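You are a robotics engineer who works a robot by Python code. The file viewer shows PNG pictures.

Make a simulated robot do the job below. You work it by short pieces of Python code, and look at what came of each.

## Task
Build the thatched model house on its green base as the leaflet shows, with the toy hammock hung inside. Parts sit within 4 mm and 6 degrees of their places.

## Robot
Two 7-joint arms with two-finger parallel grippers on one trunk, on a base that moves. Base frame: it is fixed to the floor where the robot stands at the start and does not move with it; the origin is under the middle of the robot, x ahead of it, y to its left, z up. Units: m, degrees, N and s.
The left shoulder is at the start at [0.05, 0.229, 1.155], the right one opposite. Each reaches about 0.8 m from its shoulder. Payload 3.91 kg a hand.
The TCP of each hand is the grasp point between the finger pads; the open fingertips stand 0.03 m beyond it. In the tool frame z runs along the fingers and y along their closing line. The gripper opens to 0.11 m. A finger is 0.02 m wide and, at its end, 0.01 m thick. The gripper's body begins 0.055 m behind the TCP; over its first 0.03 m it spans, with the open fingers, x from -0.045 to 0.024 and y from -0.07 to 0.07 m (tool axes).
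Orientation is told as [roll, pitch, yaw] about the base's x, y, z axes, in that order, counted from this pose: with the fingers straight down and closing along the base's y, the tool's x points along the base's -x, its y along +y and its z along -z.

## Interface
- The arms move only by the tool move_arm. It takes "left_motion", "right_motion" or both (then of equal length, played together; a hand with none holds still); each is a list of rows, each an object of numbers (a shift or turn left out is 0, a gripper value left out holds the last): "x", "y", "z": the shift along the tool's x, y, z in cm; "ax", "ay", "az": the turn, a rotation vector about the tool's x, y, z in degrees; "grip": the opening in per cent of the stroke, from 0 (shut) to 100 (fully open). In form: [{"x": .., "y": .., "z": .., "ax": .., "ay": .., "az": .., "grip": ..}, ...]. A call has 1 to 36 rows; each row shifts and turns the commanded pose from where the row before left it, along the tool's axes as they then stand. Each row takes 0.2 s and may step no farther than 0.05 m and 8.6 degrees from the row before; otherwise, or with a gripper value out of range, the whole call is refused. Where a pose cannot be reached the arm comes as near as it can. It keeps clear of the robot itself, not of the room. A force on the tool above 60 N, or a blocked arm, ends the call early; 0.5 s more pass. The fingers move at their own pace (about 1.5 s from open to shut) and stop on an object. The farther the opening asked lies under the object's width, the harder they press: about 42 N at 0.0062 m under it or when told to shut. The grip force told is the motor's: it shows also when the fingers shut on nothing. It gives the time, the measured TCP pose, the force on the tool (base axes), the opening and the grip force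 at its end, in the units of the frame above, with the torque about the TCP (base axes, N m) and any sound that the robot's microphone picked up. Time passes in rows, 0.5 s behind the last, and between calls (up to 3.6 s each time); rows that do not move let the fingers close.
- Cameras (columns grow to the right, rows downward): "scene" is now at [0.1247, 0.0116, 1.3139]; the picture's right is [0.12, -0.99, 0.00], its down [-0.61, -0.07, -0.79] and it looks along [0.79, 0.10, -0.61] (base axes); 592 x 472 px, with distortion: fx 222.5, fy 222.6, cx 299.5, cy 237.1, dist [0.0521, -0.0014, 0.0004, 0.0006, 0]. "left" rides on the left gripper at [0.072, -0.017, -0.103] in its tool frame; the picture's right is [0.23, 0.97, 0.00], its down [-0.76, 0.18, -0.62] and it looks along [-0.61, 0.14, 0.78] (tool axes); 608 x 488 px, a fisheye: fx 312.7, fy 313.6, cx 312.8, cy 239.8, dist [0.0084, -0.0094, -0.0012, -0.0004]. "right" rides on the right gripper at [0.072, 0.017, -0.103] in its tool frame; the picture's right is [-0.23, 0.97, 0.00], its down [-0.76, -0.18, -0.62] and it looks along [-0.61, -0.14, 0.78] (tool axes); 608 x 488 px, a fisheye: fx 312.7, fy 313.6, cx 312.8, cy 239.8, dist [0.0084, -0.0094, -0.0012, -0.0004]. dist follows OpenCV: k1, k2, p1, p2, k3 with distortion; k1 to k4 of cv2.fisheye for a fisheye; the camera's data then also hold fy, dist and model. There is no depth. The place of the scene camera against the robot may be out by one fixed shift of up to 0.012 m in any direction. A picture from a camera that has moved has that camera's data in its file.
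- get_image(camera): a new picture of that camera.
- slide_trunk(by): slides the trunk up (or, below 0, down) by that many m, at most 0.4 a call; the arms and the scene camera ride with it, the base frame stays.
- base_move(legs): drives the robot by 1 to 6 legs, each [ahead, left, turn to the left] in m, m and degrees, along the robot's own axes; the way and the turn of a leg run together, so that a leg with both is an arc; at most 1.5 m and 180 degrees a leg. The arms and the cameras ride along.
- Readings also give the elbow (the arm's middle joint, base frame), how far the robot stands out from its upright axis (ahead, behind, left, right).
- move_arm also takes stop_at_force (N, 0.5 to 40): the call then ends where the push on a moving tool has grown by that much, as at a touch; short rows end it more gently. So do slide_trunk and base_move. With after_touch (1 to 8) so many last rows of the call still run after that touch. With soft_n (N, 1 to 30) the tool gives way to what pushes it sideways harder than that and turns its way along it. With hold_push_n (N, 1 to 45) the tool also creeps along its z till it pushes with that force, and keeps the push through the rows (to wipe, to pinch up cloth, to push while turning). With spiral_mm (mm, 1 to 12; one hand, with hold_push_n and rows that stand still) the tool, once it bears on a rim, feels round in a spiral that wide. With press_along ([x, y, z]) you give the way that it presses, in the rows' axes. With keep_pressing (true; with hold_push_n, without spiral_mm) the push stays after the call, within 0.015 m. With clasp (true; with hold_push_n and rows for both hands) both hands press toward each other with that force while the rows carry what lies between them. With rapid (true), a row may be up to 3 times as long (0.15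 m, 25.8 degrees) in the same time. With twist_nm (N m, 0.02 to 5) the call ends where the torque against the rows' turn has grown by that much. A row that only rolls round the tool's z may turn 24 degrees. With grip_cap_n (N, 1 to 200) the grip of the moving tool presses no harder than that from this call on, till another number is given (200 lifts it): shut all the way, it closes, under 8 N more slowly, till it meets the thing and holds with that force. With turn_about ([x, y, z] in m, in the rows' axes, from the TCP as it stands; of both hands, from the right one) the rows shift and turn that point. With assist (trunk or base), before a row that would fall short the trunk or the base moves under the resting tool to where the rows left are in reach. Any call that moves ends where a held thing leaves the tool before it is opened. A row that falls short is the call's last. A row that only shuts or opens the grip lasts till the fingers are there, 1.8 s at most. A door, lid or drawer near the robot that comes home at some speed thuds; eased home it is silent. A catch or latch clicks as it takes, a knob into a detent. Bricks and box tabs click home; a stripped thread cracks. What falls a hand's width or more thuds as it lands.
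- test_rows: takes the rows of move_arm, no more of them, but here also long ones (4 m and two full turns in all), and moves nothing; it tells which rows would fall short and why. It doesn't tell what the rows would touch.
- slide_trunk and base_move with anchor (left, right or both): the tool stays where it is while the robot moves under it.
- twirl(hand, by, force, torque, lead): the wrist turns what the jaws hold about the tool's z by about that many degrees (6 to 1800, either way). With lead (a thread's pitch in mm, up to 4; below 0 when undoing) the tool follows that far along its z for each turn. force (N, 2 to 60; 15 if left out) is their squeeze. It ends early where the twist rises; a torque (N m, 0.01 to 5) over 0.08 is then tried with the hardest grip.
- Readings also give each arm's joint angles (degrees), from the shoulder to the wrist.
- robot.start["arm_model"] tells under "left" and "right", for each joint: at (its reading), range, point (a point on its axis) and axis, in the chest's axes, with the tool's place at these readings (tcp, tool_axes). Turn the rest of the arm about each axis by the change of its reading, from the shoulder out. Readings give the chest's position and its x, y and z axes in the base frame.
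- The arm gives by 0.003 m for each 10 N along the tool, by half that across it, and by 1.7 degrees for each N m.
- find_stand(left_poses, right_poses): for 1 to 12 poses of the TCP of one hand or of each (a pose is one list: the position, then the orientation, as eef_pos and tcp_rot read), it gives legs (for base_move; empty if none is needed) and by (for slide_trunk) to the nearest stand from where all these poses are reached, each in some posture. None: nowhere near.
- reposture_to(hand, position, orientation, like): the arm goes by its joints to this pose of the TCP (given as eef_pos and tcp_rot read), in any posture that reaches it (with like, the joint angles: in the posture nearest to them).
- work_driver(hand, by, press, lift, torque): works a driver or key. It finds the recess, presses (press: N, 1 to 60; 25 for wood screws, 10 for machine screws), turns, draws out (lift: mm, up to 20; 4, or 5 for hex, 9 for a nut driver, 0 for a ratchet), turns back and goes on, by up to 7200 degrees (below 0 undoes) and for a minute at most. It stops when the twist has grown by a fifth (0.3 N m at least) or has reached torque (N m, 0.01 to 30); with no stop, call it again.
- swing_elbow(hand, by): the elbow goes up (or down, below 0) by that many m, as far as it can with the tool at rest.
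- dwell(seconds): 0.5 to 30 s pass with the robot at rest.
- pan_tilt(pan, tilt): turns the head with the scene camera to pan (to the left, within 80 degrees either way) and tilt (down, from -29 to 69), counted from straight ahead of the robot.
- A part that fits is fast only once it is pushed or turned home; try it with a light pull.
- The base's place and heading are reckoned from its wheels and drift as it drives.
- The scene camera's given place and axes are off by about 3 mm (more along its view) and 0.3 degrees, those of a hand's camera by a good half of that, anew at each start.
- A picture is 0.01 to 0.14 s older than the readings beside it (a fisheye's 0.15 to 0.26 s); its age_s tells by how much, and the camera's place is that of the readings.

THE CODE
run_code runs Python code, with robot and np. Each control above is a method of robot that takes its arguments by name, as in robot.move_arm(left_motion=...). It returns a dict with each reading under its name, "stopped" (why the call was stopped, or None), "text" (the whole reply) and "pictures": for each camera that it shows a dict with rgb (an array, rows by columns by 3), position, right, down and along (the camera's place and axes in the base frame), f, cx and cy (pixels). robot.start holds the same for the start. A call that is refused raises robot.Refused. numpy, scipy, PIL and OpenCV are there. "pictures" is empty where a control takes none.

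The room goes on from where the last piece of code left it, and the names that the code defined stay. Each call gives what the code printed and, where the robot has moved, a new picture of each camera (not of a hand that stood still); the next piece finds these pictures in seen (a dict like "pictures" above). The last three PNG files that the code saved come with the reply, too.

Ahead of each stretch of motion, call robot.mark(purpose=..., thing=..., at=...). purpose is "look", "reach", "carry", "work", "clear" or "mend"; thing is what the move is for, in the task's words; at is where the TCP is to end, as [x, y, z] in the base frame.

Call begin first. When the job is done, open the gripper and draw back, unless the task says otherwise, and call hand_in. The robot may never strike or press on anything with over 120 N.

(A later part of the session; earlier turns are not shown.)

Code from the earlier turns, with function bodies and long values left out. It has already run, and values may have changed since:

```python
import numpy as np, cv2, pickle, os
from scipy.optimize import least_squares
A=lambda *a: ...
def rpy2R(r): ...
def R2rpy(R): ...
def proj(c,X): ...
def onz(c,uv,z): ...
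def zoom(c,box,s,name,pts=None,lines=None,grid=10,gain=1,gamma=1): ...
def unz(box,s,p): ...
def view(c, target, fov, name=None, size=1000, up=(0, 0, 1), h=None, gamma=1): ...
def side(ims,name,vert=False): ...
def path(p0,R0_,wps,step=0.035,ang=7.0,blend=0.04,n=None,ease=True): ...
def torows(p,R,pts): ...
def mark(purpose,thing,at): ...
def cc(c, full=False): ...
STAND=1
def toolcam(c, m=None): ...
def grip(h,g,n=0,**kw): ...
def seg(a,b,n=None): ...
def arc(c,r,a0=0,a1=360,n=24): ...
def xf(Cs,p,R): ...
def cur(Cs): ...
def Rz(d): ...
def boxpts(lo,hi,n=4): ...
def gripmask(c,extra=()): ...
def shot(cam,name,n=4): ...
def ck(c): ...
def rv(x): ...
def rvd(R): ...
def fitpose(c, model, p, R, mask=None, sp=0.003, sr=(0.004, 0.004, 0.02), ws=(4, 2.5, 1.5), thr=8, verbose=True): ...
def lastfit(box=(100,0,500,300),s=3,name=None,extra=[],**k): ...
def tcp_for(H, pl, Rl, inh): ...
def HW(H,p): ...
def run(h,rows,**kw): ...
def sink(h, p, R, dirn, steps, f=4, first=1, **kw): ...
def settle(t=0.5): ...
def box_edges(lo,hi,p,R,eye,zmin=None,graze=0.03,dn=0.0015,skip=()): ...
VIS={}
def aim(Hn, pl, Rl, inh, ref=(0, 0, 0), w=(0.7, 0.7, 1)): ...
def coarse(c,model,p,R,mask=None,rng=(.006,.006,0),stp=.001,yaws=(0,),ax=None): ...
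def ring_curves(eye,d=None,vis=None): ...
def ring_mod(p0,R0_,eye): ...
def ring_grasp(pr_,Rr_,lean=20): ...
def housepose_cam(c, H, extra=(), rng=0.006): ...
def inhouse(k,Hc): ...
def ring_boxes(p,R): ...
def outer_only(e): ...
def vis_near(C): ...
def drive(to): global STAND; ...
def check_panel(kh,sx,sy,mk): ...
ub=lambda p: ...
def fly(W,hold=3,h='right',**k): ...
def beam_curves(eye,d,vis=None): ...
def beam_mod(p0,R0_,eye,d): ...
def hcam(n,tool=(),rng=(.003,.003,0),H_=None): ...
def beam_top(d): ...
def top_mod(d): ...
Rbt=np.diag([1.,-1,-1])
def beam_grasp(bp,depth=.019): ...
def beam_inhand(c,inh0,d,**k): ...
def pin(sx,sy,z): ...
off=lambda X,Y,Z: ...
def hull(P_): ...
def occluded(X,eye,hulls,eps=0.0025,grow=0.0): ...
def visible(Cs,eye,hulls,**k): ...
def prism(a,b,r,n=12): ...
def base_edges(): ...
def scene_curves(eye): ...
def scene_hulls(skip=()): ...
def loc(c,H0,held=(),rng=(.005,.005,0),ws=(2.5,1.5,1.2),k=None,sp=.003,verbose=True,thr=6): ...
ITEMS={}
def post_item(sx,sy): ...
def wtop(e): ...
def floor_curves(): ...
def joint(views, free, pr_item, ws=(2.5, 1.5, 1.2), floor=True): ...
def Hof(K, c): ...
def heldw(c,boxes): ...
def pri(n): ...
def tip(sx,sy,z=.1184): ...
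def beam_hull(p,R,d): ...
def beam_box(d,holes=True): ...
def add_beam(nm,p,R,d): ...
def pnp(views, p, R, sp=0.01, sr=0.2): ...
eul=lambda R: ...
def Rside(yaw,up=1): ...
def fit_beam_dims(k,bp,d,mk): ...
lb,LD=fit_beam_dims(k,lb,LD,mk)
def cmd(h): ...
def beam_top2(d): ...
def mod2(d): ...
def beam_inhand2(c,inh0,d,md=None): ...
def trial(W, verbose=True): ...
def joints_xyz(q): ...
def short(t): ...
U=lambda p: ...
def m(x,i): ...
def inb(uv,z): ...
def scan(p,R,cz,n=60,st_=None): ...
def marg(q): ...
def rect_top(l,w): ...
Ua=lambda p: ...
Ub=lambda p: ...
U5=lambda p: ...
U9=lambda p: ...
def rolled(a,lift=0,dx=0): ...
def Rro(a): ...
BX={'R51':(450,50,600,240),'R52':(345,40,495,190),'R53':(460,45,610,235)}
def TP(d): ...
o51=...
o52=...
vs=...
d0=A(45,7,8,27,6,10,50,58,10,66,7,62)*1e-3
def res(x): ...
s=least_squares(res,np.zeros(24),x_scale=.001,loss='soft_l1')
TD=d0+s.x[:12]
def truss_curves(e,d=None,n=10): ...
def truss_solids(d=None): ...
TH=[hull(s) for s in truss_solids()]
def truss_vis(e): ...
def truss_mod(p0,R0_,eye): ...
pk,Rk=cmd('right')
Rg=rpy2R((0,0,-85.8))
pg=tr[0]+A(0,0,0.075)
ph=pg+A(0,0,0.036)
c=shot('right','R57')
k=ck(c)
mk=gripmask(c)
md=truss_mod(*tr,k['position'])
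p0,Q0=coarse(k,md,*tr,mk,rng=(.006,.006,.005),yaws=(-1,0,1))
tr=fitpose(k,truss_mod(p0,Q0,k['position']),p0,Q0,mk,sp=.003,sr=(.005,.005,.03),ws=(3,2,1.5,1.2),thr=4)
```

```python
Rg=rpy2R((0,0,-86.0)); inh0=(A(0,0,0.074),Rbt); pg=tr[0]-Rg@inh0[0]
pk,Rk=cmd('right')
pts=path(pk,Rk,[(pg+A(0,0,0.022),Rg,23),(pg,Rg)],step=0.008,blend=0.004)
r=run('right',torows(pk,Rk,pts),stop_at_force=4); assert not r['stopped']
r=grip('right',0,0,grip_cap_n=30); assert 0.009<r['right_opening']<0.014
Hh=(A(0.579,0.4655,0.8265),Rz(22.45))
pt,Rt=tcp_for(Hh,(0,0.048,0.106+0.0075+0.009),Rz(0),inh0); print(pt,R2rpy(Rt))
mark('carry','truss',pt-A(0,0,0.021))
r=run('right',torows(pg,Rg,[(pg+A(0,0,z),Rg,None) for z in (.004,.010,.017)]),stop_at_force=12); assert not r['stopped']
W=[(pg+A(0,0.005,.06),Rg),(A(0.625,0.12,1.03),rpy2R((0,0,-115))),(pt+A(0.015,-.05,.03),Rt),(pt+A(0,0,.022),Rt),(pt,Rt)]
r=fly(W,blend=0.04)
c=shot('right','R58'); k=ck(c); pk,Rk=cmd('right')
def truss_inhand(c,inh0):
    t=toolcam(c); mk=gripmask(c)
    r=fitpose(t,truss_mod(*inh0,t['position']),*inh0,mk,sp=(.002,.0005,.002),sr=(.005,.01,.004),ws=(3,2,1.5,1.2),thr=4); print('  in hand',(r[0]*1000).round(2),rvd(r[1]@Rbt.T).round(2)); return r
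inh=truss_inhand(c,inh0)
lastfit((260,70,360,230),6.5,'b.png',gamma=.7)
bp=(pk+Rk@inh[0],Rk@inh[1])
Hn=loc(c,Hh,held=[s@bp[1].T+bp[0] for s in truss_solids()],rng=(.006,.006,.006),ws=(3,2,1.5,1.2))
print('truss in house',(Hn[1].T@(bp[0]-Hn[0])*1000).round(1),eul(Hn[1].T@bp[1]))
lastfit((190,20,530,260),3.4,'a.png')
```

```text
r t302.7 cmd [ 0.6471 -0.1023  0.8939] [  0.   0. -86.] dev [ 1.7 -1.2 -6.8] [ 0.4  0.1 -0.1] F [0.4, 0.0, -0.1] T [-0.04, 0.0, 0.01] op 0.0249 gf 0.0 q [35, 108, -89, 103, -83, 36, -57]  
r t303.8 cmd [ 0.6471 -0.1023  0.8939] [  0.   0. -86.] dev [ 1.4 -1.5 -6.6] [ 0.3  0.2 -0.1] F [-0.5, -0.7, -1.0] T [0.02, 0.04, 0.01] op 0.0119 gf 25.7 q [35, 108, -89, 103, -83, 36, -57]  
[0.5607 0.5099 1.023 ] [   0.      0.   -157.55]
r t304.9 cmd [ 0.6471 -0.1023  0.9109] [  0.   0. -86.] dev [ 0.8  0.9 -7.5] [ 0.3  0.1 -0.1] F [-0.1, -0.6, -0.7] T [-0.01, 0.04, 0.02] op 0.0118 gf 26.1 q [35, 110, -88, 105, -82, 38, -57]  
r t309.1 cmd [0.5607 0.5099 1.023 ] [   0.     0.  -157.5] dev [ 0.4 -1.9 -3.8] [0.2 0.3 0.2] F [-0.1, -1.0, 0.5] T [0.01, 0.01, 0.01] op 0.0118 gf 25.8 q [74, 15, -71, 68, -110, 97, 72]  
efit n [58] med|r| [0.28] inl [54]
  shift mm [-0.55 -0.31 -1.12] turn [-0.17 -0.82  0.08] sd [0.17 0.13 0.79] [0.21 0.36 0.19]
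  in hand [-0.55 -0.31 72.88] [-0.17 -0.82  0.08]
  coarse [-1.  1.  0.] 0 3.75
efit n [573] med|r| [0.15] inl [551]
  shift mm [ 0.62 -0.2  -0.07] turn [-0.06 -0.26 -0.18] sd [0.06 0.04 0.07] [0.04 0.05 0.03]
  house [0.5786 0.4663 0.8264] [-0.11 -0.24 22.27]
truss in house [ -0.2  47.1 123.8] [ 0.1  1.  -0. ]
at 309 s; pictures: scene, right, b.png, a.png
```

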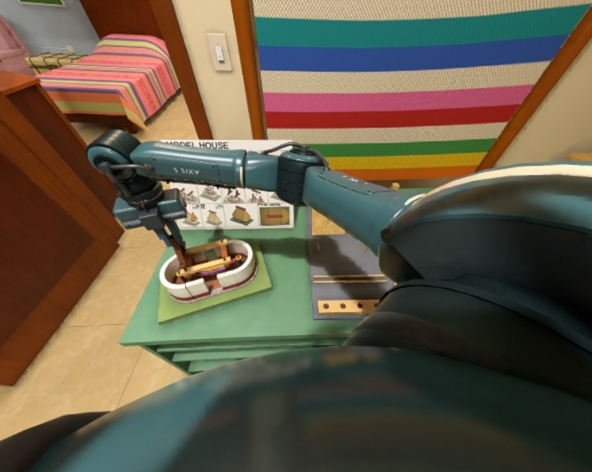

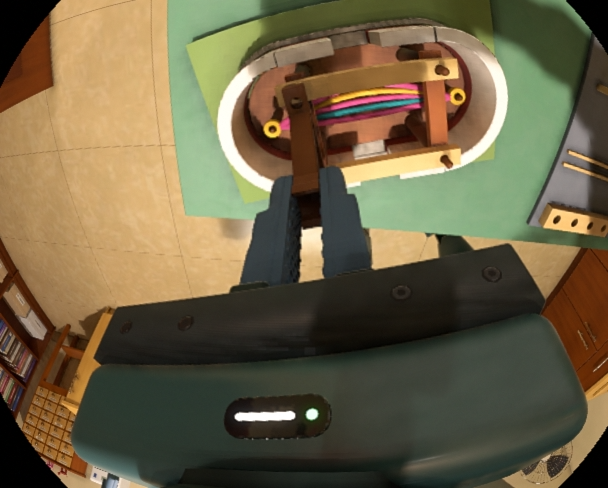

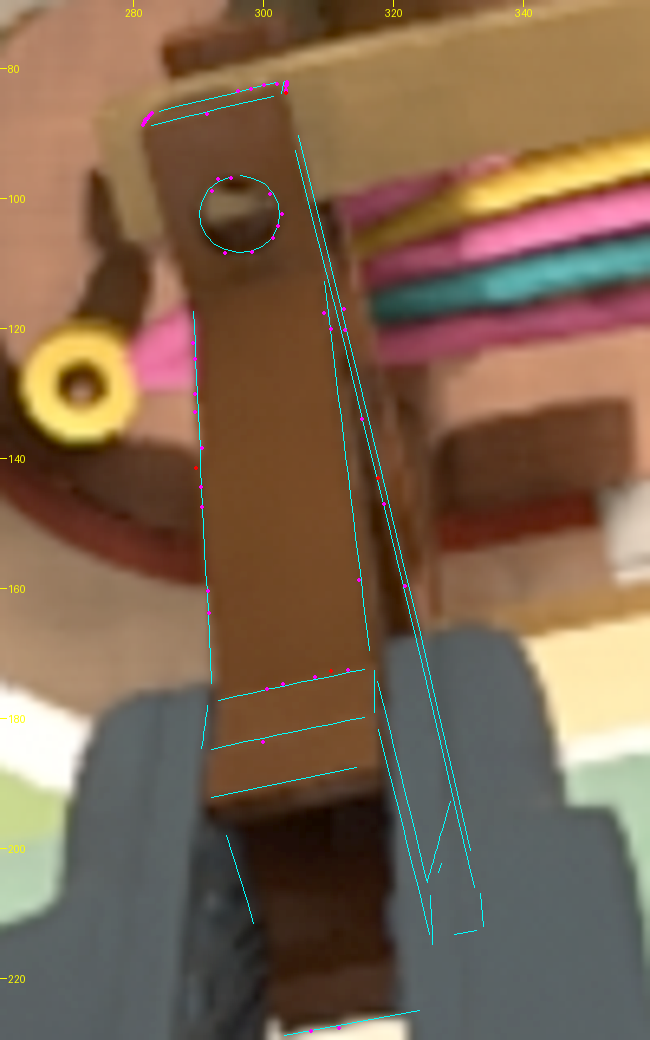

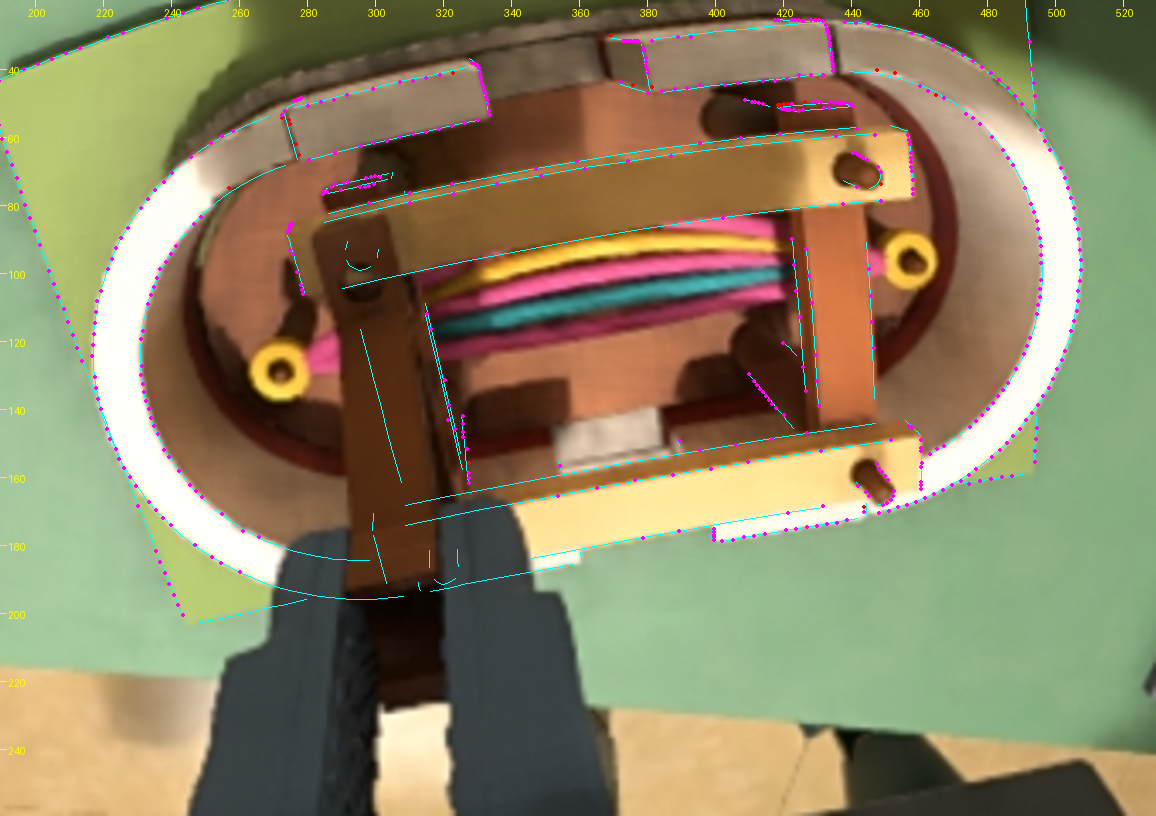

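```python
inh=(inh[0],rv(np.radians(rvd(inh[1]@Rbt.T))*0.4)@Rbt)
TG=(0.0,0.0480,0.0937+0.0076)
pn,Rn,dn,gap=aim(Hn,TG,Rz(0),inh,ref=(0,0,-0.0076),w=(.6,.6,1))
r=sink('right',pn,Rn,dn,[3,3,2,1.5,1.5,2,2,3,2,1.5,1.5,1.5,1.5,1.5],f=3.5,first=2)
settle()
c=shot('right','R59'); k=ck(c); pk,Rk=cmd('right')
inh2=truss_inhand(c,inh); bp=(pk+Rk@inh2[0],Rk@inh2[1])
Hn=loc(c,Hn,held=[s@bp[1].T+bp[0] for s in truss_solids()],rng=(.003,.003,.004),ws=(2.5,1.5,1.2))
print('truss in house',(Hn[1].T@(bp[0]-Hn[0])*1000).round(1),eul(Hn[1].T@bp[1])); print(ST['right_force'])
zoom(k,(240,60,400,230),6,'b.png',grid=20,gamma=.6)
cl=shot('left','L59'); v=view(cc(cl),HW(Hn,(0,0.02,.10)),26,'a.png',size=1000,h=800,gamma=.7)
```

```text
corr [-0.55  0.83  0.  ] [ 0.07 -0.32 -0.15] ref shift (house) [ 0.27  0.9  -0.  ] gap 22.5
  stop; left to go [ 0.  -0.  -7.1]
r t312.1 cmd [0.5602 0.5107 1.0026] [   0.1    0.3 -157.7] dev [ 0.2 -0.4 -4.2] [0.  0.  0.4] F [-0.1, 0.1, 0.7] T [0.02, -0.05, 0.06] op 0.0118 gf 26.1 q [72, 15, -72, 68, -111, 95, 72] STOP stopped in row 12 (right hand): the force on the tool changed by as much as was asked; the commanded pose now  
efit n [51] med|r| [0.22] inl [47]
  shift mm [ 0.16  0.04 -0.16] turn [ 0.01 -0.53 -0.07] sd [0.17 0.14 0.87] [0.21 0.36 0.2 ]
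  in hand [-0.39 -0.28 72.73] [-0.05 -0.86 -0.04]
  coarse [-1.  1.  1.] 0 3.68
efit n [532] med|r| [0.16] inl [512]
  shift mm [ 0.13 -0.08 -0.37] turn [-0.04  0.13 -0.15] sd [0.06 0.04 0.07] [0.04 0.05 0.03]
  house [0.5777 0.4672 0.8271] [-0.13 -0.11 22.12]
truss in house [  0.3  46.8 103. ] [0.2 0.6 0. ]
[-0.5, -0.2, 1.0]
at 313 s; pictures: scene, right, b.png, a.png
```

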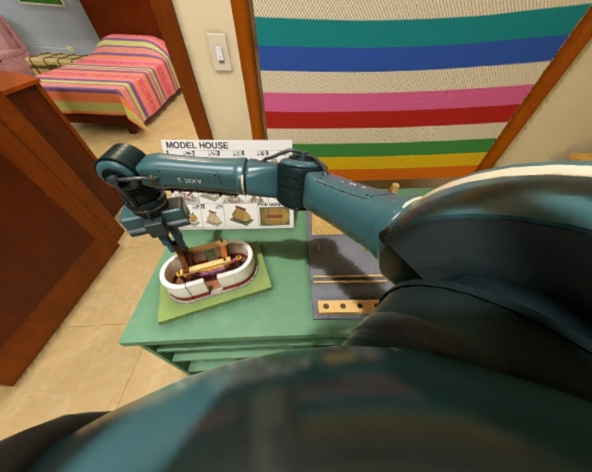

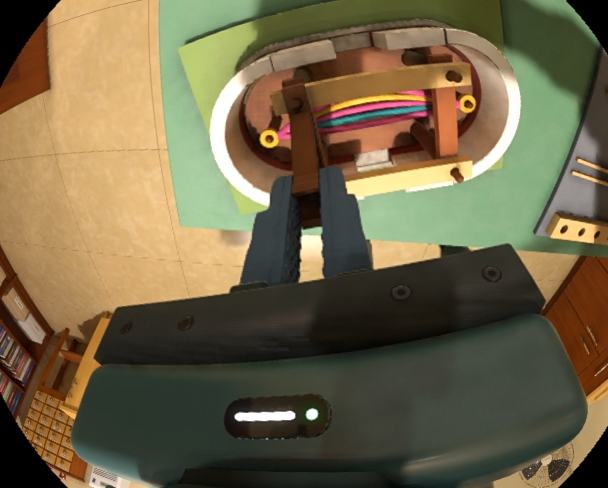

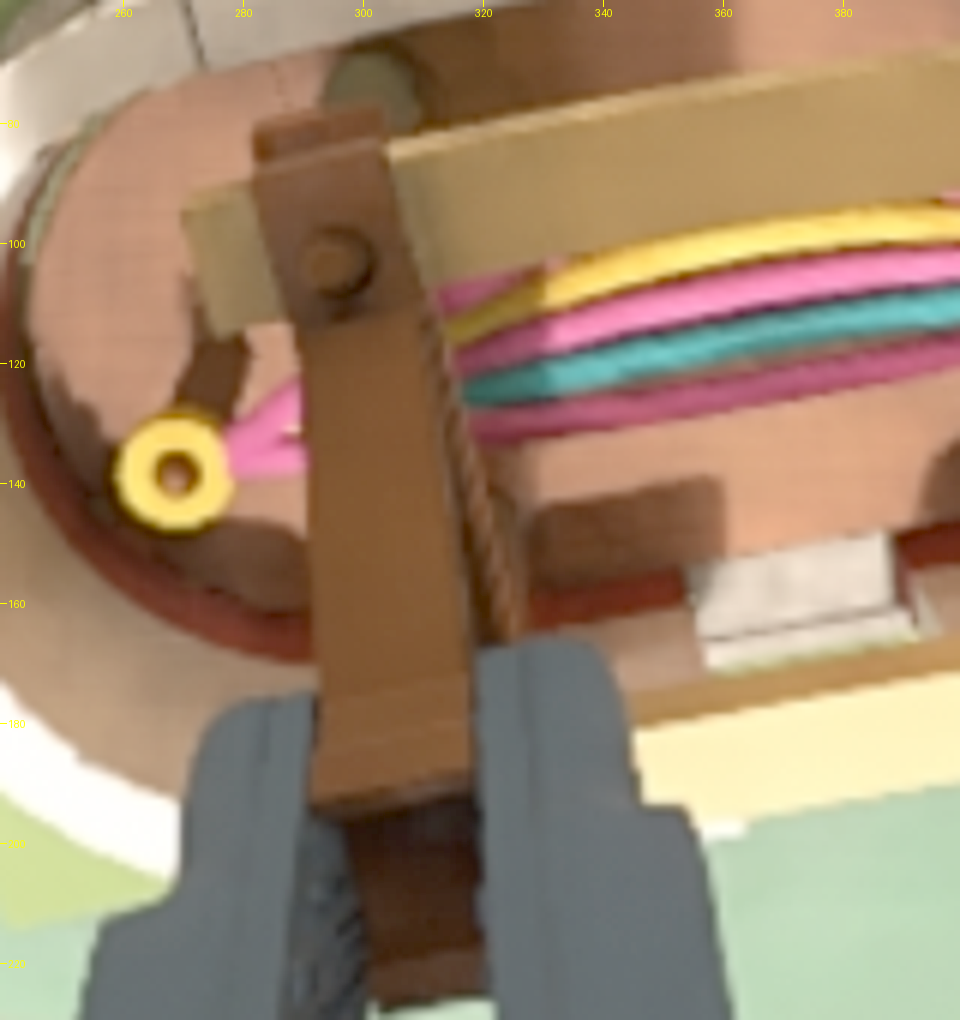

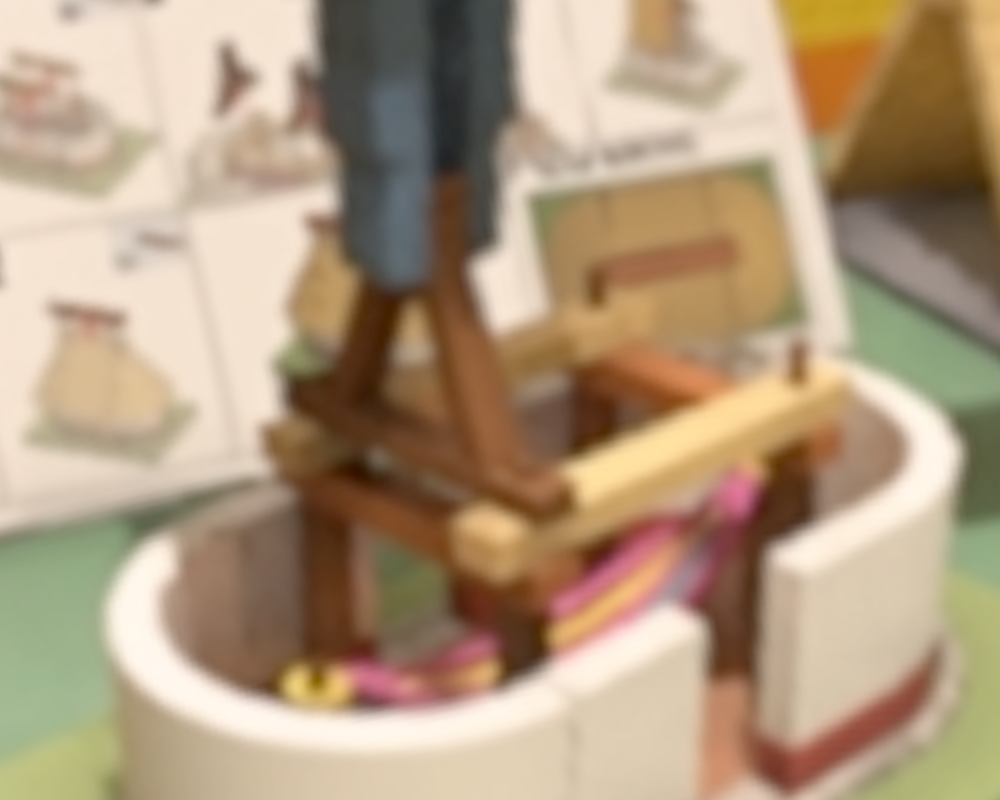

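```python
def add_truss(nm,p,R): ITEMS[nm]=dict(p=A(p),R=R,f=lambda e: truss_curves(e),s=truss_solids())
add_truss('tr1',(0.0002,0.0475,0.1016),Rz(0))
h2=onz(ck(PICS['R57']),(335.5,231),0.8199); print(h2)
tr=(h2-Rz(94.2)@A(.034,0,0),Rz(94.2)); print(tr[0])
pk,Rk=cmd('right')
mark('clear','truss',pk+A(0,0,.04))
grip('right',25,1)
Rg=rpy2R((0,0,-85.8)); pg=tr[0]+A(0,0,0.074); ph=pg+A(0,0,0.036)
mark('reach','truss',pg)
r=fly([(pk+A(0,0,.042),Rk),(A(0.63,0.10,1.02),rpy2R((0,0,-115)),30),(ph+A(0,0.006,0.035),Rg),(ph,Rg)],blend=0.022)
c=shot('right','R60'); k=ck(c); mk=gripmask(c)
md=truss_mod(*tr,k['position']); p0,Q0=coarse(k,md,*tr,mk,rng=(.006,.006,.005),yaws=(-1,0,1))
tr=fitpose(k,truss_mod(p0,Q0,k['position']),p0,Q0,mk,sp=.003,sr=(.005,.005,.03),ws=(3,2,1.5,1.2),thr=4); print(tr[0],eul(tr[1]))
lastfit((240,60,400,240),6,'a.png',gamma=.7)
```

```text
[ 0.6532 -0.1921  0.8199]
[ 0.6557 -0.226   0.8199]
r t313.4 cmd [0.5602 0.5107 1.0026] [   0.1    0.3 -157.7] dev [ 0.2 -0.4 -4.2] [ 0.2  0.2 -0.3] F [0.5, 0.5, -0.3] T [-0.02, -0.04, 0.0] op 0.0274 gf 0.0 q [72, 15, -72, 68, -111, 95, 72]  
r t318.2 cmd [ 0.6557 -0.226   0.9299] [  0.    0.  -85.8] dev [ 0.7 -0.5 -7.1] [-0.   0.2 -0.1] F [0.6, 0.2, -0.3] T [0.01, 0.03, 0.01] op 0.0323 gf 0.0 q [59, 117, -108, 89, -70, 46, -88]  
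  coarse [ 1. -1.  2.] -1 3.86
efit n [131] med|r| [0.19] inl [127]
  shift mm [0.19 0.1  0.1 ] turn [-0.1   0.27  1.26] sd [0.07 0.12 0.36] [0.11 0.11 0.13]
[ 0.6569 -0.2269  0.822 ] [94.5  0.1  0.3]
at 318 s; pictures: scene, right, a.png
```

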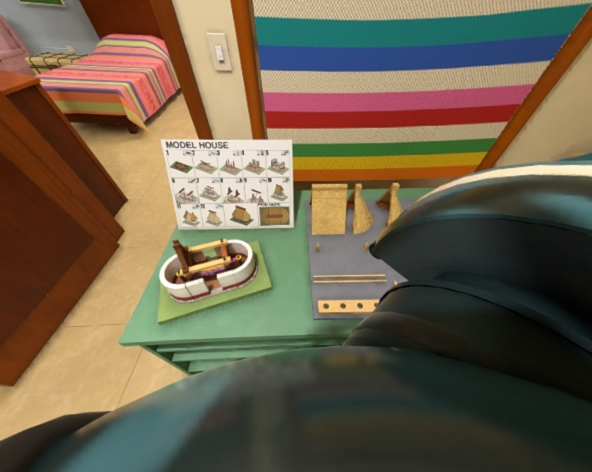

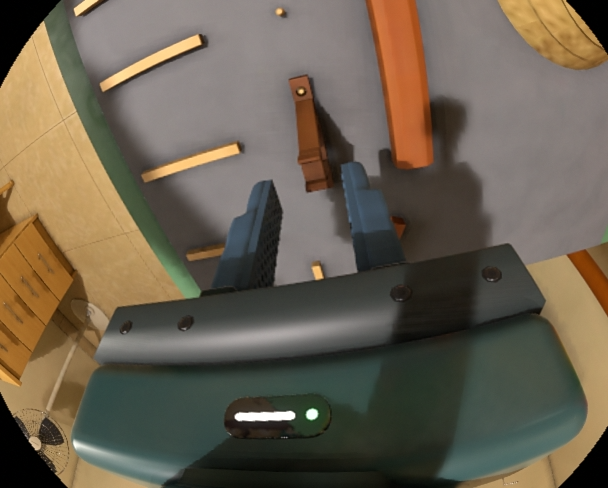

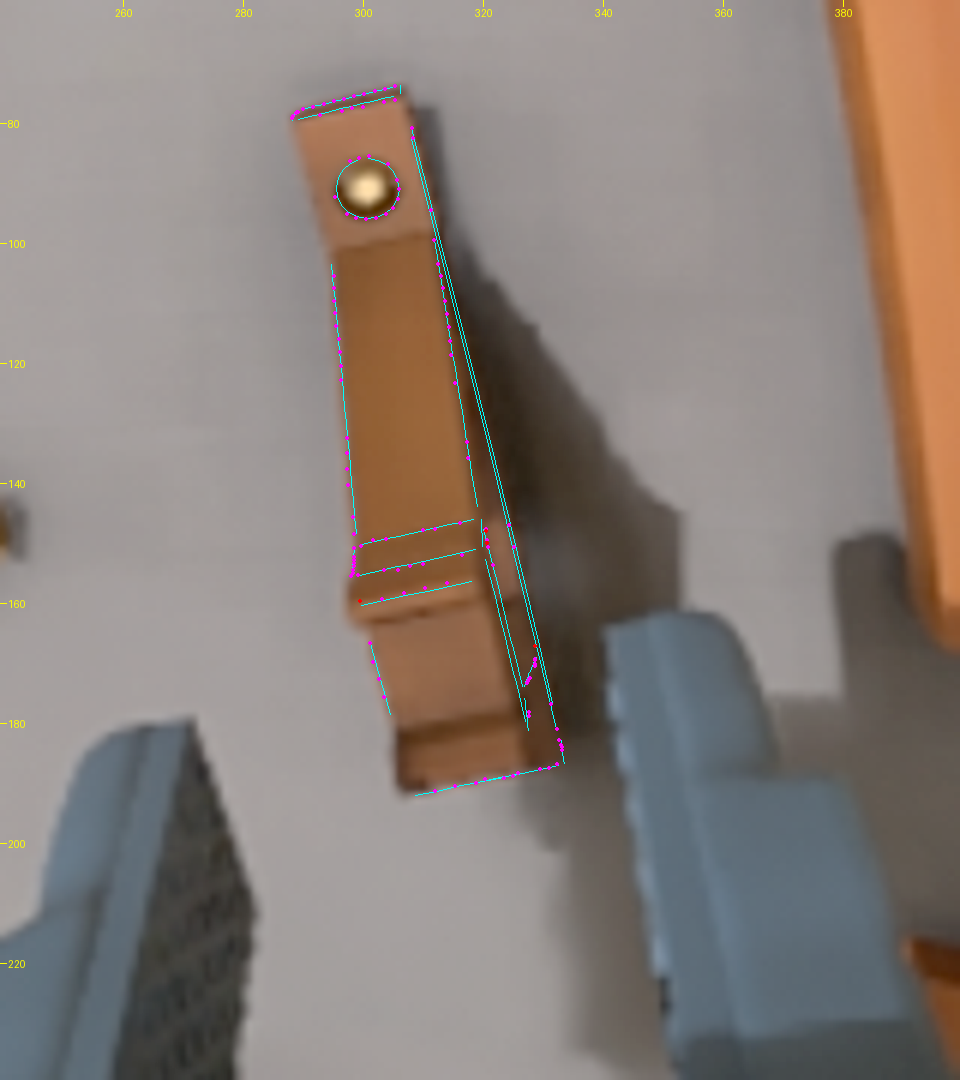

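```python
Rg=rpy2R((0,0,-85.6)); inh0=(A(0,0,0.074),Rbt); pg=tr[0]-Rg@inh0[0]
pk,Rk=cmd('right')
pts=path(pk,Rk,[(pg+A(0,0,0.022),Rg,23),(pg,Rg)],step=0.008,blend=0.004)
r=run('right',torows(pk,Rk,pts),stop_at_force=4); assert not r['stopped']
r=grip('right',0,0,grip_cap_n=30); assert 0.009<r['right_opening']<0.014
Hh=(A(0.5783,0.4665,0.8267),Rz(22.35))
pt,Rt=tcp_for(Hh,(0.0003,-0.0477,0.106+0.0075+0.008),Rz(0),inh0); print(pt,R2rpy(Rt))
mark('carry','truss',pt-A(0,0,0.020))
r=run('right',torows(pg,Rg,[(pg+A(0,0,z),Rg,None) for z in (.004,.010,.017)]),stop_at_force=12); assert not r['stopped']
W=[(pg+A(0,0.008,.06),Rg),(A(0.63,0.08,1.025),rpy2R((0,0,-122))),(pt+A(0.012,-.04,.03),Rt),(pt+A(0,0,.022),Rt),(pt,Rt)]
r=fly(W,blend=0.04)
c=shot('right','R61'); k=ck(c); pk,Rk=cmd('right')
inh=truss_inhand(c,inh0)
lastfit((260,70,360,230),6.5,'b.png',gamma=.7)
bp=(pk+Rk@inh[0],Rk@inh[1])
Hn=loc(c,Hh,held=[s@bp[1].T+bp[0] for s in truss_solids()],rng=(.006,.006,.006),ws=(3,2,1.5,1.2))
print('truss in house',(Hn[1].T@(bp[0]-Hn[0])*1000).round(1),eul(Hn[1].T@bp[1]))
lastfit((90,20,430,280),3.4,'a.png')
```

```text
r t320.1 cmd [ 0.6569 -0.2269  0.896 ] [  0.    0.  -85.6] dev [ 1.2  0.1 -6.8] [-0.   0.2 -0.3] F [0.2, 0.1, -0.8] T [-0.01, 0.04, 0.01] op 0.0256 gf 0.0 q [63, 113, -115, 85, -69, 42, -89]  
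r t321.1 cmd [ 0.6569 -0.2269  0.896 ] [  0.    0.  -85.6] dev [ 0.8  0.1 -6.9] [-0.1  0.5  0.2] F [-0.5, 0.0, -0.1] T [-0.04, 0.02, 0.01] op 0.0118 gf 25.0 q [63, 112, -115, 85, -69, 42, -89]  
[0.5967 0.4225 1.0222] [   0.      0.   -157.65]
r t322.2 cmd [ 0.6569 -0.2269  0.913 ] [  0.    0.  -85.6] dev [ 2.3 -1.5 -7.3] [-0.   0.3  0.3] F [0.3, 0.1, -1.1] T [0.0, 0.01, 0.01] op 0.0117 gf 24.4 q [62, 115, -112, 87, -70, 45, -89]  
r t326.7 cmd [0.5967 0.4225 1.0222] [   0.     0.  -157.6] dev [ 0.6 -1.6 -5.3] [ 0.4 -0.1  0.4] F [0.3, 0.3, 0.0] T [0.03, 0.02, 0.0] op 0.0117 gf 25.2 q [69, 32, -68, 87, -108, 98, 72]  
efit n [50] med|r| [0.2] inl [48]
  shift mm [ 1.28  0.07 -1.33] turn [-0.03  0.58  0.07] sd [0.15 0.14 0.78] [0.21 0.32 0.2 ]
  in hand [ 1.28  0.07 72.67] [-0.03  0.58  0.07]
  coarse [0. 2. 2.] 0 3.97
efit n [633] med|r| [0.18] inl [612]
  shift mm [-0.5  -0.61 -0.52] turn [-0.35 -0.07  0.06] sd [0.06 0.04 0.07] [0.03 0.04 0.03]
  house [0.5778 0.4679 0.8282] [-0.35 -0.   22.41]
truss in house [  1.3 -50.  121.1] [-0.1 -0.6  0.3]
at 327 s; pictures: scene, right, b.png, a.png
```

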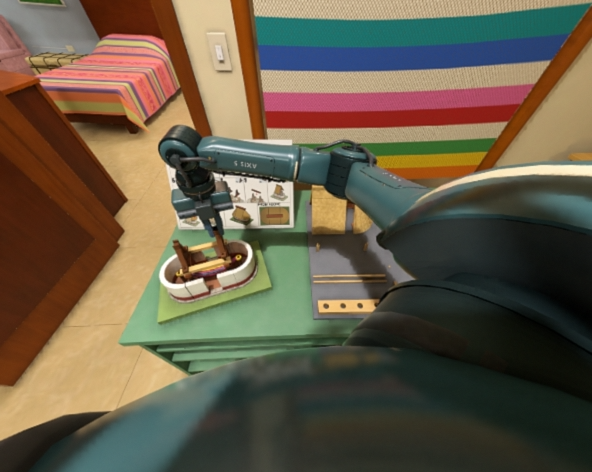

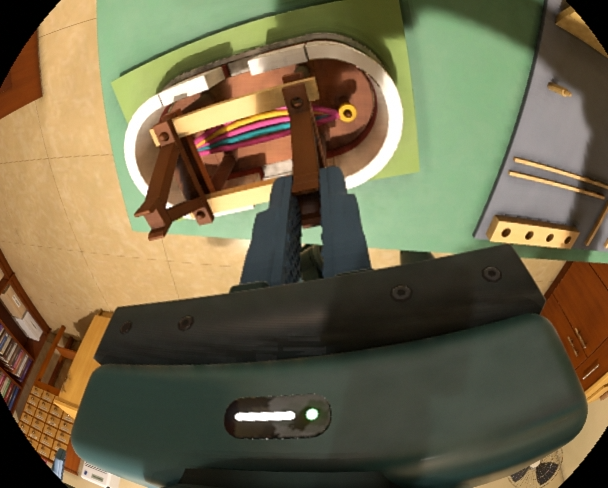

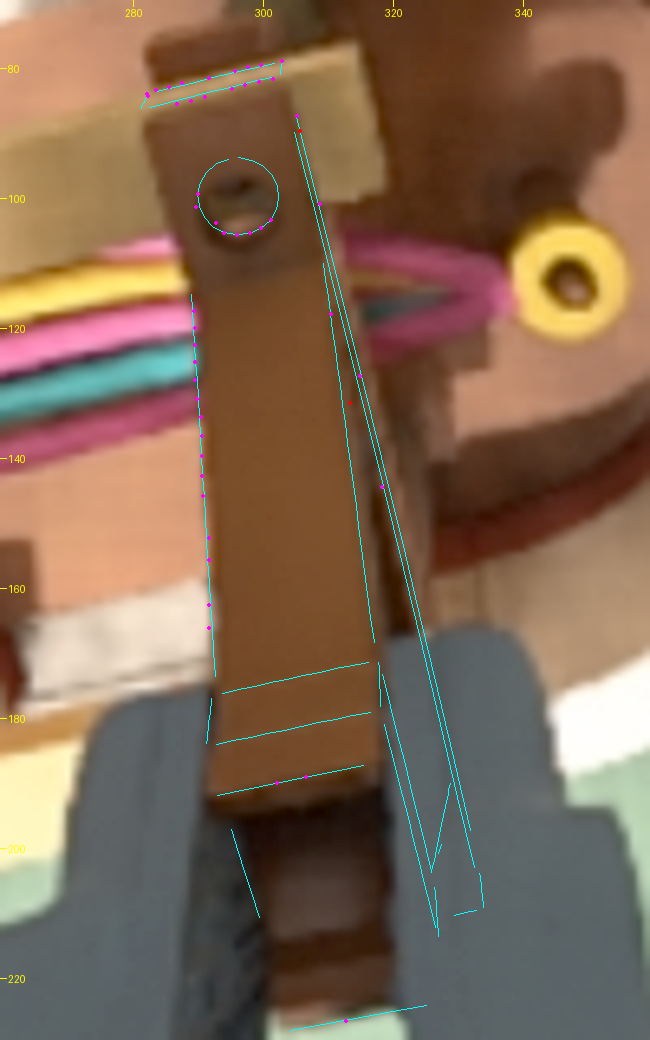

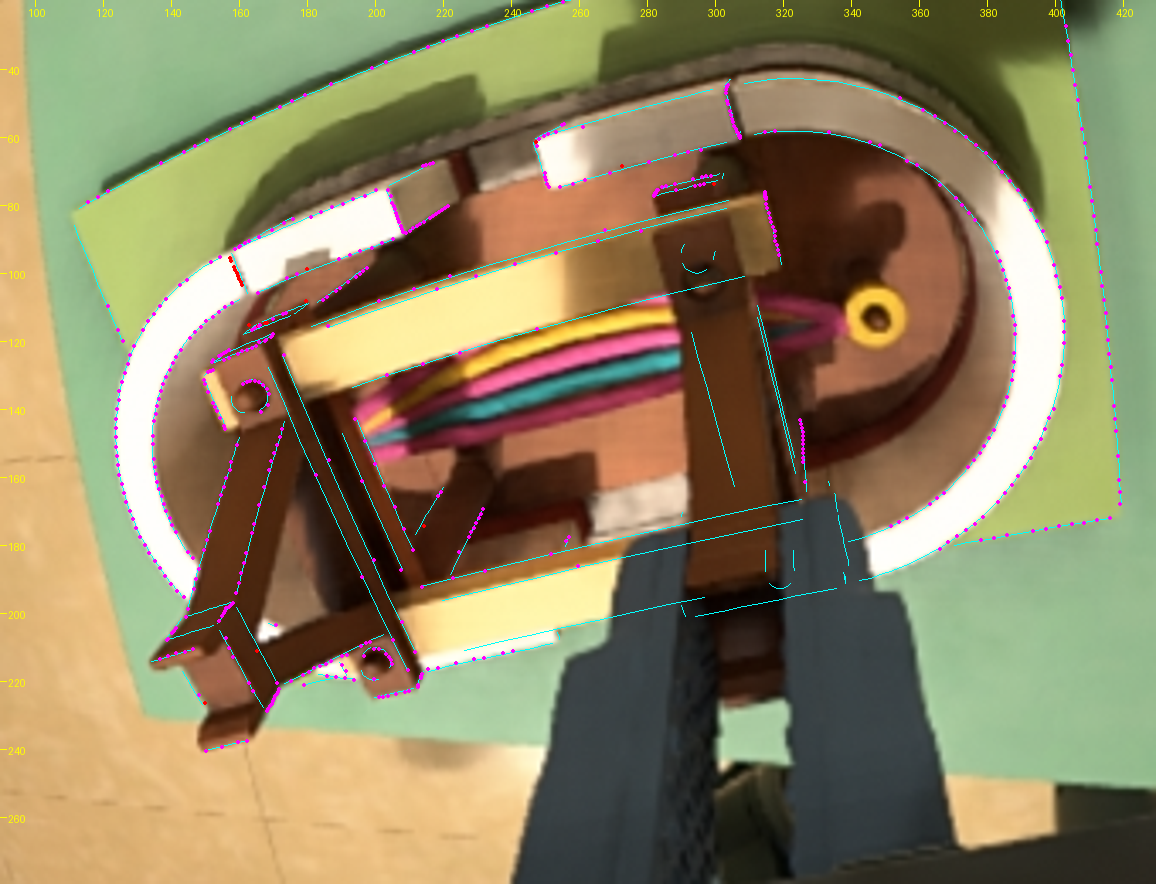

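```python
inh=(A(-0.0005,-0.00028,0.073),rv(np.radians([0,-0.2,0]))@Rbt)
zoom(toolcam(c),(275,75,320,125),14,'a.png',lines=cur(xf([arc((.034,0,0),.0035,0,360,30),seg((.0437,-.006,0),(.0437,.006,0),3)],*inh)),gamma=.5)
TG=(0.0003,-0.0476,0.0937+0.0076)
pn,Rn,dn,gap=aim(Hn,TG,Rz(0),inh,ref=(0,0,-0.0076),w=(.6,.6,1))
r=sink('right',pn,Rn,dn,[1.5,2,1.5,1.5,1.5,2,2,3,2,1.5,1.5,1.5,1.5,1.5],f=3.5,first=2)
settle()
c=shot('right','R62'); k=ck(c); pk,Rk=cmd('right')
bp=(pk+Rk@inh[0],Rk@inh[1])
Hn=loc(c,Hn,held=[s@bp[1].T+bp[0] for s in truss_solids()],rng=(.003,.003,.004),ws=(2.5,1.5,1.2))
print('truss in house',(Hn[1].T@(bp[0]-Hn[0])*1000).round(1),eul(Hn[1].T@bp[1])); print(ST['right_force'])
zoom(k,(240,60,400,230),6,'b.png',grid=20,gamma=.6)
cl=shot('left','L62'); v=view(cc(cl),HW(Hn,(0,0.0,.11)),26,'c.png',size=1000,h=800,gamma=.7)
```

```text
corr [-0.26  2.36 -0.01] [-0.16 -0.15  0.06] ref shift (house) [ 0.77  1.98 -0.  ] gap 19.4
  stop; left to go [ 0.  -0.  -6.7]
r t329.8 cmd [0.5965 0.4247 1.0044] [   0.2    0.1 -157.6] dev [ 0.6 -1.9 -4.7] [0.5 0.1 0.3] F [-0.2, 0.5, 1.3] T [-0.02, -0.02, 0.01] op 0.0117 gf 25.1 q [68, 32, -69, 85, -109, 96, 71] STOP stopped in row 13 (right hand): the force on the tool changed by as much as was asked; the commanded pose now  
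  coarse [ 0. -1. -1.] 0 3.89
efit n [622] med|r| [0.17] inl [589]
  shift mm [ 0.12 -0.17  0.38] turn [-0.24 -0.08  0.05] sd [0.06 0.04 0.07] [0.03 0.04 0.03]
  house [0.5779 0.4667 0.8276] [-0.61 -0.04 22.46]
truss in house [  0.6 -47.  103.3] [-0.1  0.   0.4]
[-0.7, 0.4, 1.1]
at 330 s; pictures: scene, right, a.png, b.png, c.png
```

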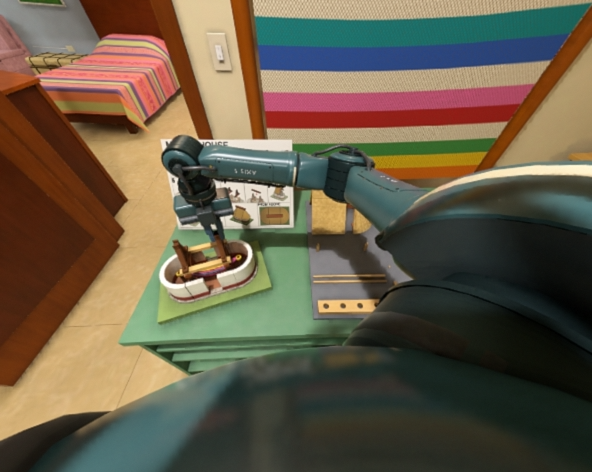

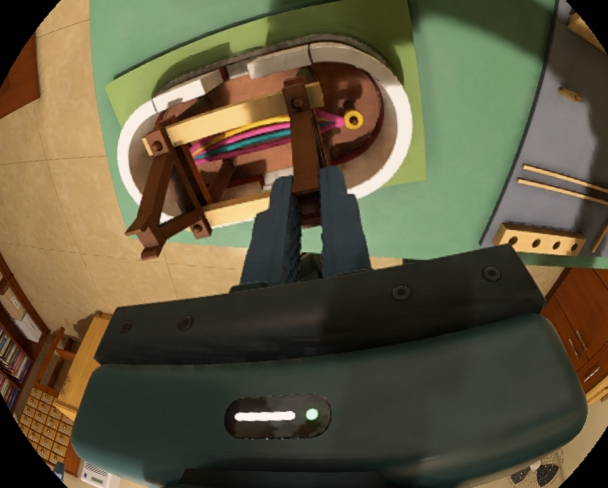

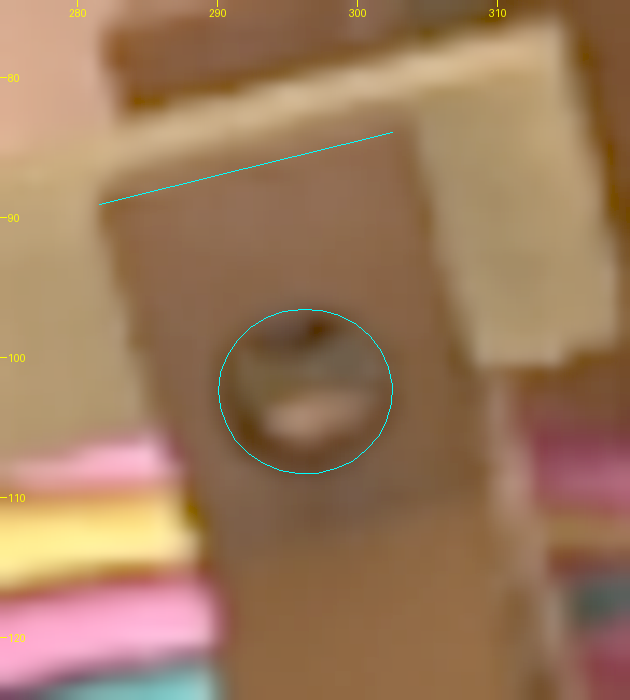

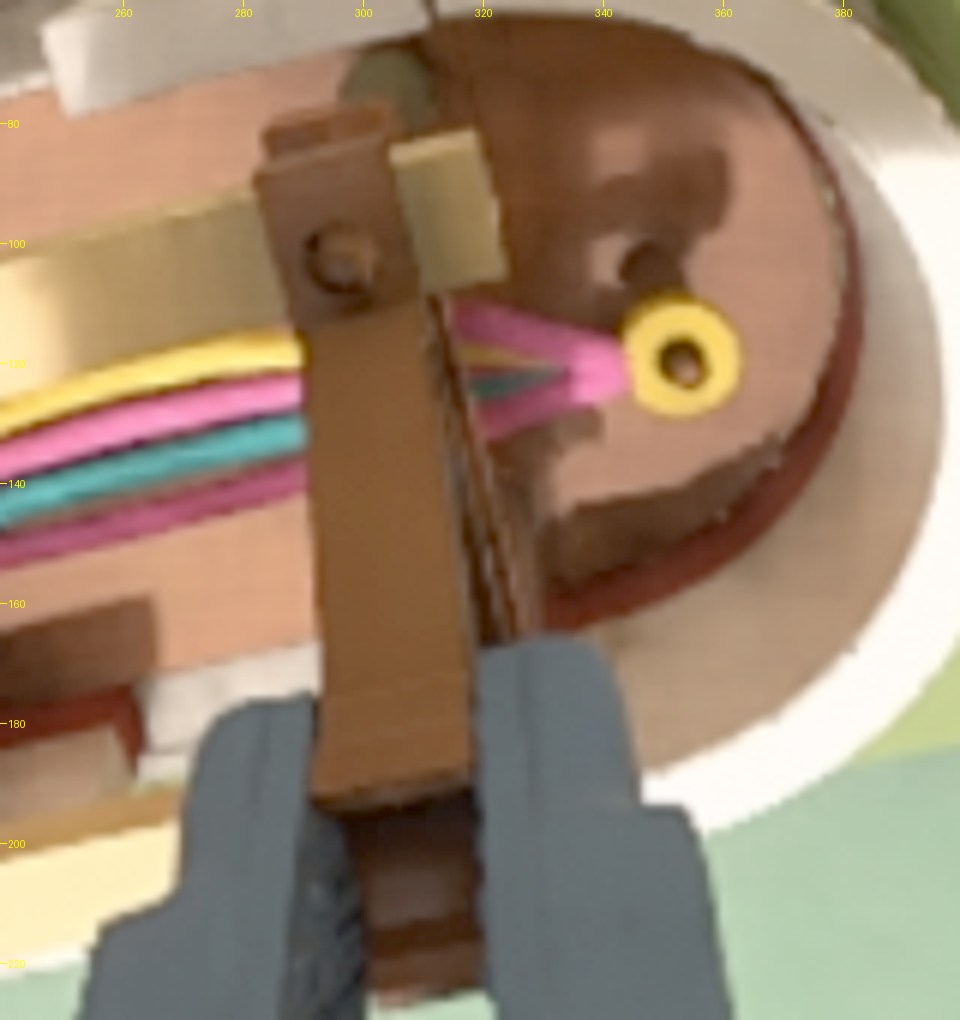

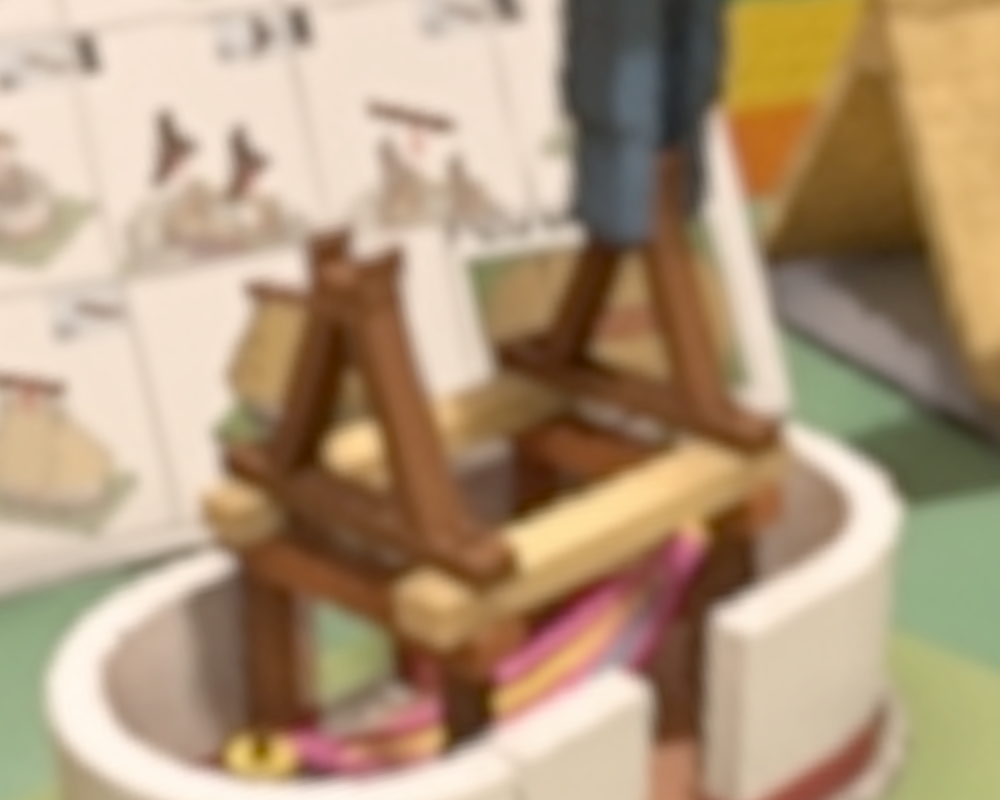

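```python
add_truss('tr-1',(0.0004,-0.0474,0.1016),Rz(0))
Xb=A(0.70,-0.36,0.82); lst=[]
for n in PICS:
    c_=PICS[n]
    k_=ck(c_) if ('cmd' in c_ and c_['cam']=='right' and c_['cmd'] is not None) else cc(c_)
    uv=proj(k_,Xb); d=np.linalg.norm(k_['position']-Xb)
    if 0<uv[0]<600 and 0<uv[1]<(250 if c_['cam']!='scene' else 470) and d<0.9 and (Xb-k_['position'])@A(k_['along'])>0: print(n,uv.round(0),round(d,2),k_['position'].round(2)); lst.append((n,k_,d))
ims=[view(k_,Xb,np.degrees(2*np.arctan(0.10/d)),size=400,h=330,gamma=.8)['rgb'] for n,k_,d in sorted(lst,key=lambda t:t[2])[:9]]
print([t[0] for t in sorted(lst,key=lambda t:t[2])[:9]])
while len(ims)<9: ims.append(ims[0]*0)
side([np.hstack(ims[:3]),np.hstack(ims[3:6]),np.hstack(ims[6:9])],'a.png',vert=True)
```

```text
S0 [438. 259.] 0.84 [0.12 0.01 1.31]
L3 [328. 165.] 0.79 [0.36 0.32 1.04]
R2 [ 27. 166.] 0.58 [0.45 0.04 1.16]
R22 [407. 163.] 0.31 [ 0.75 -0.31  1.12]
S25 [442. 235.] 0.77 [0.24 0.02 1.3 ]
S28 [443. 235.] 0.77 [0.24 0.02 1.3 ]
S29 [443. 235.] 0.77 [0.24 0.02 1.3 ]
S31 [505. 232.] 0.88 [0.22 0.2  1.3 ]
S32 [505. 232.] 0.88 [0.22 0.2  1.3 ]
S35 [505. 232.] 0.88 [0.22 0.2  1.3 ]
S36 [505. 232.] 0.88 [0.22 0.2  1.3 ]
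['R22', 'R2', 'S28', 'S29', 'S25', 'L3', 'S0', 'S36', 'S31']
at 330 s; pictures: a.png
```

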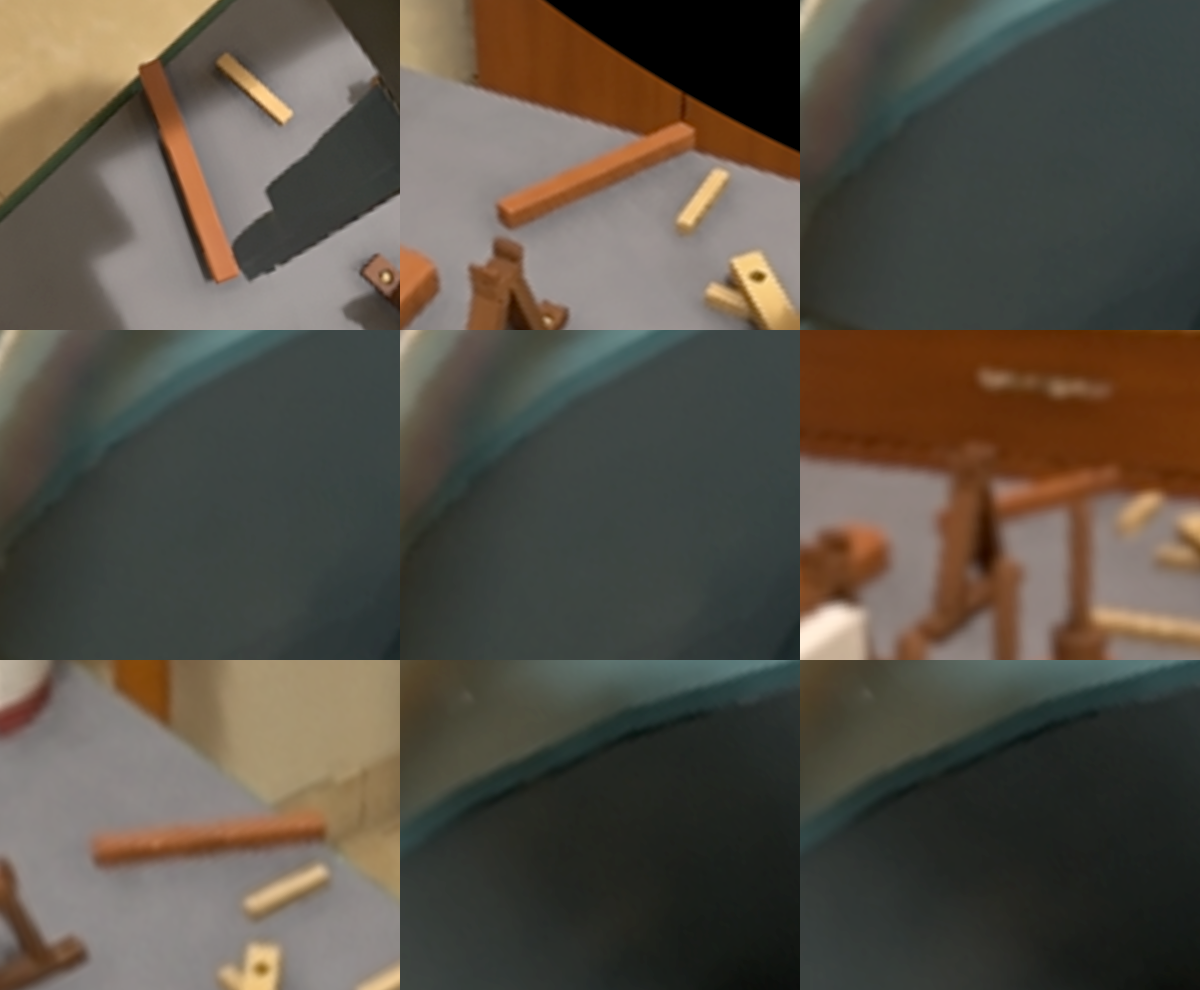

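```python
k22=ck(PICS['R22']) if 'cmd' in PICS['R22'] else cc(PICS['R22']); k2=cc(PICS['R2'],True)
print(PICS['R22']['stand'],PICS['R2']['stand'],STAND,[n for n in CAL if n.startswith('st')])
v22=view(k22,Xb,np.degrees(2*np.arctan(0.08/0.31)),'a.png',size=900,h=900,gamma=.7)
v2=view(k2,Xb,np.degrees(2*np.arctan(0.09/0.58)),'b.png',size=900,h=600,gamma=.7)
zoom(ck(PICS['R60']),(290,190,430,290),7,'c.png',gamma=.6)
```

```text
1 1 3 ['st0']
at 330 s; pictures: a.png, b.png, c.png
```

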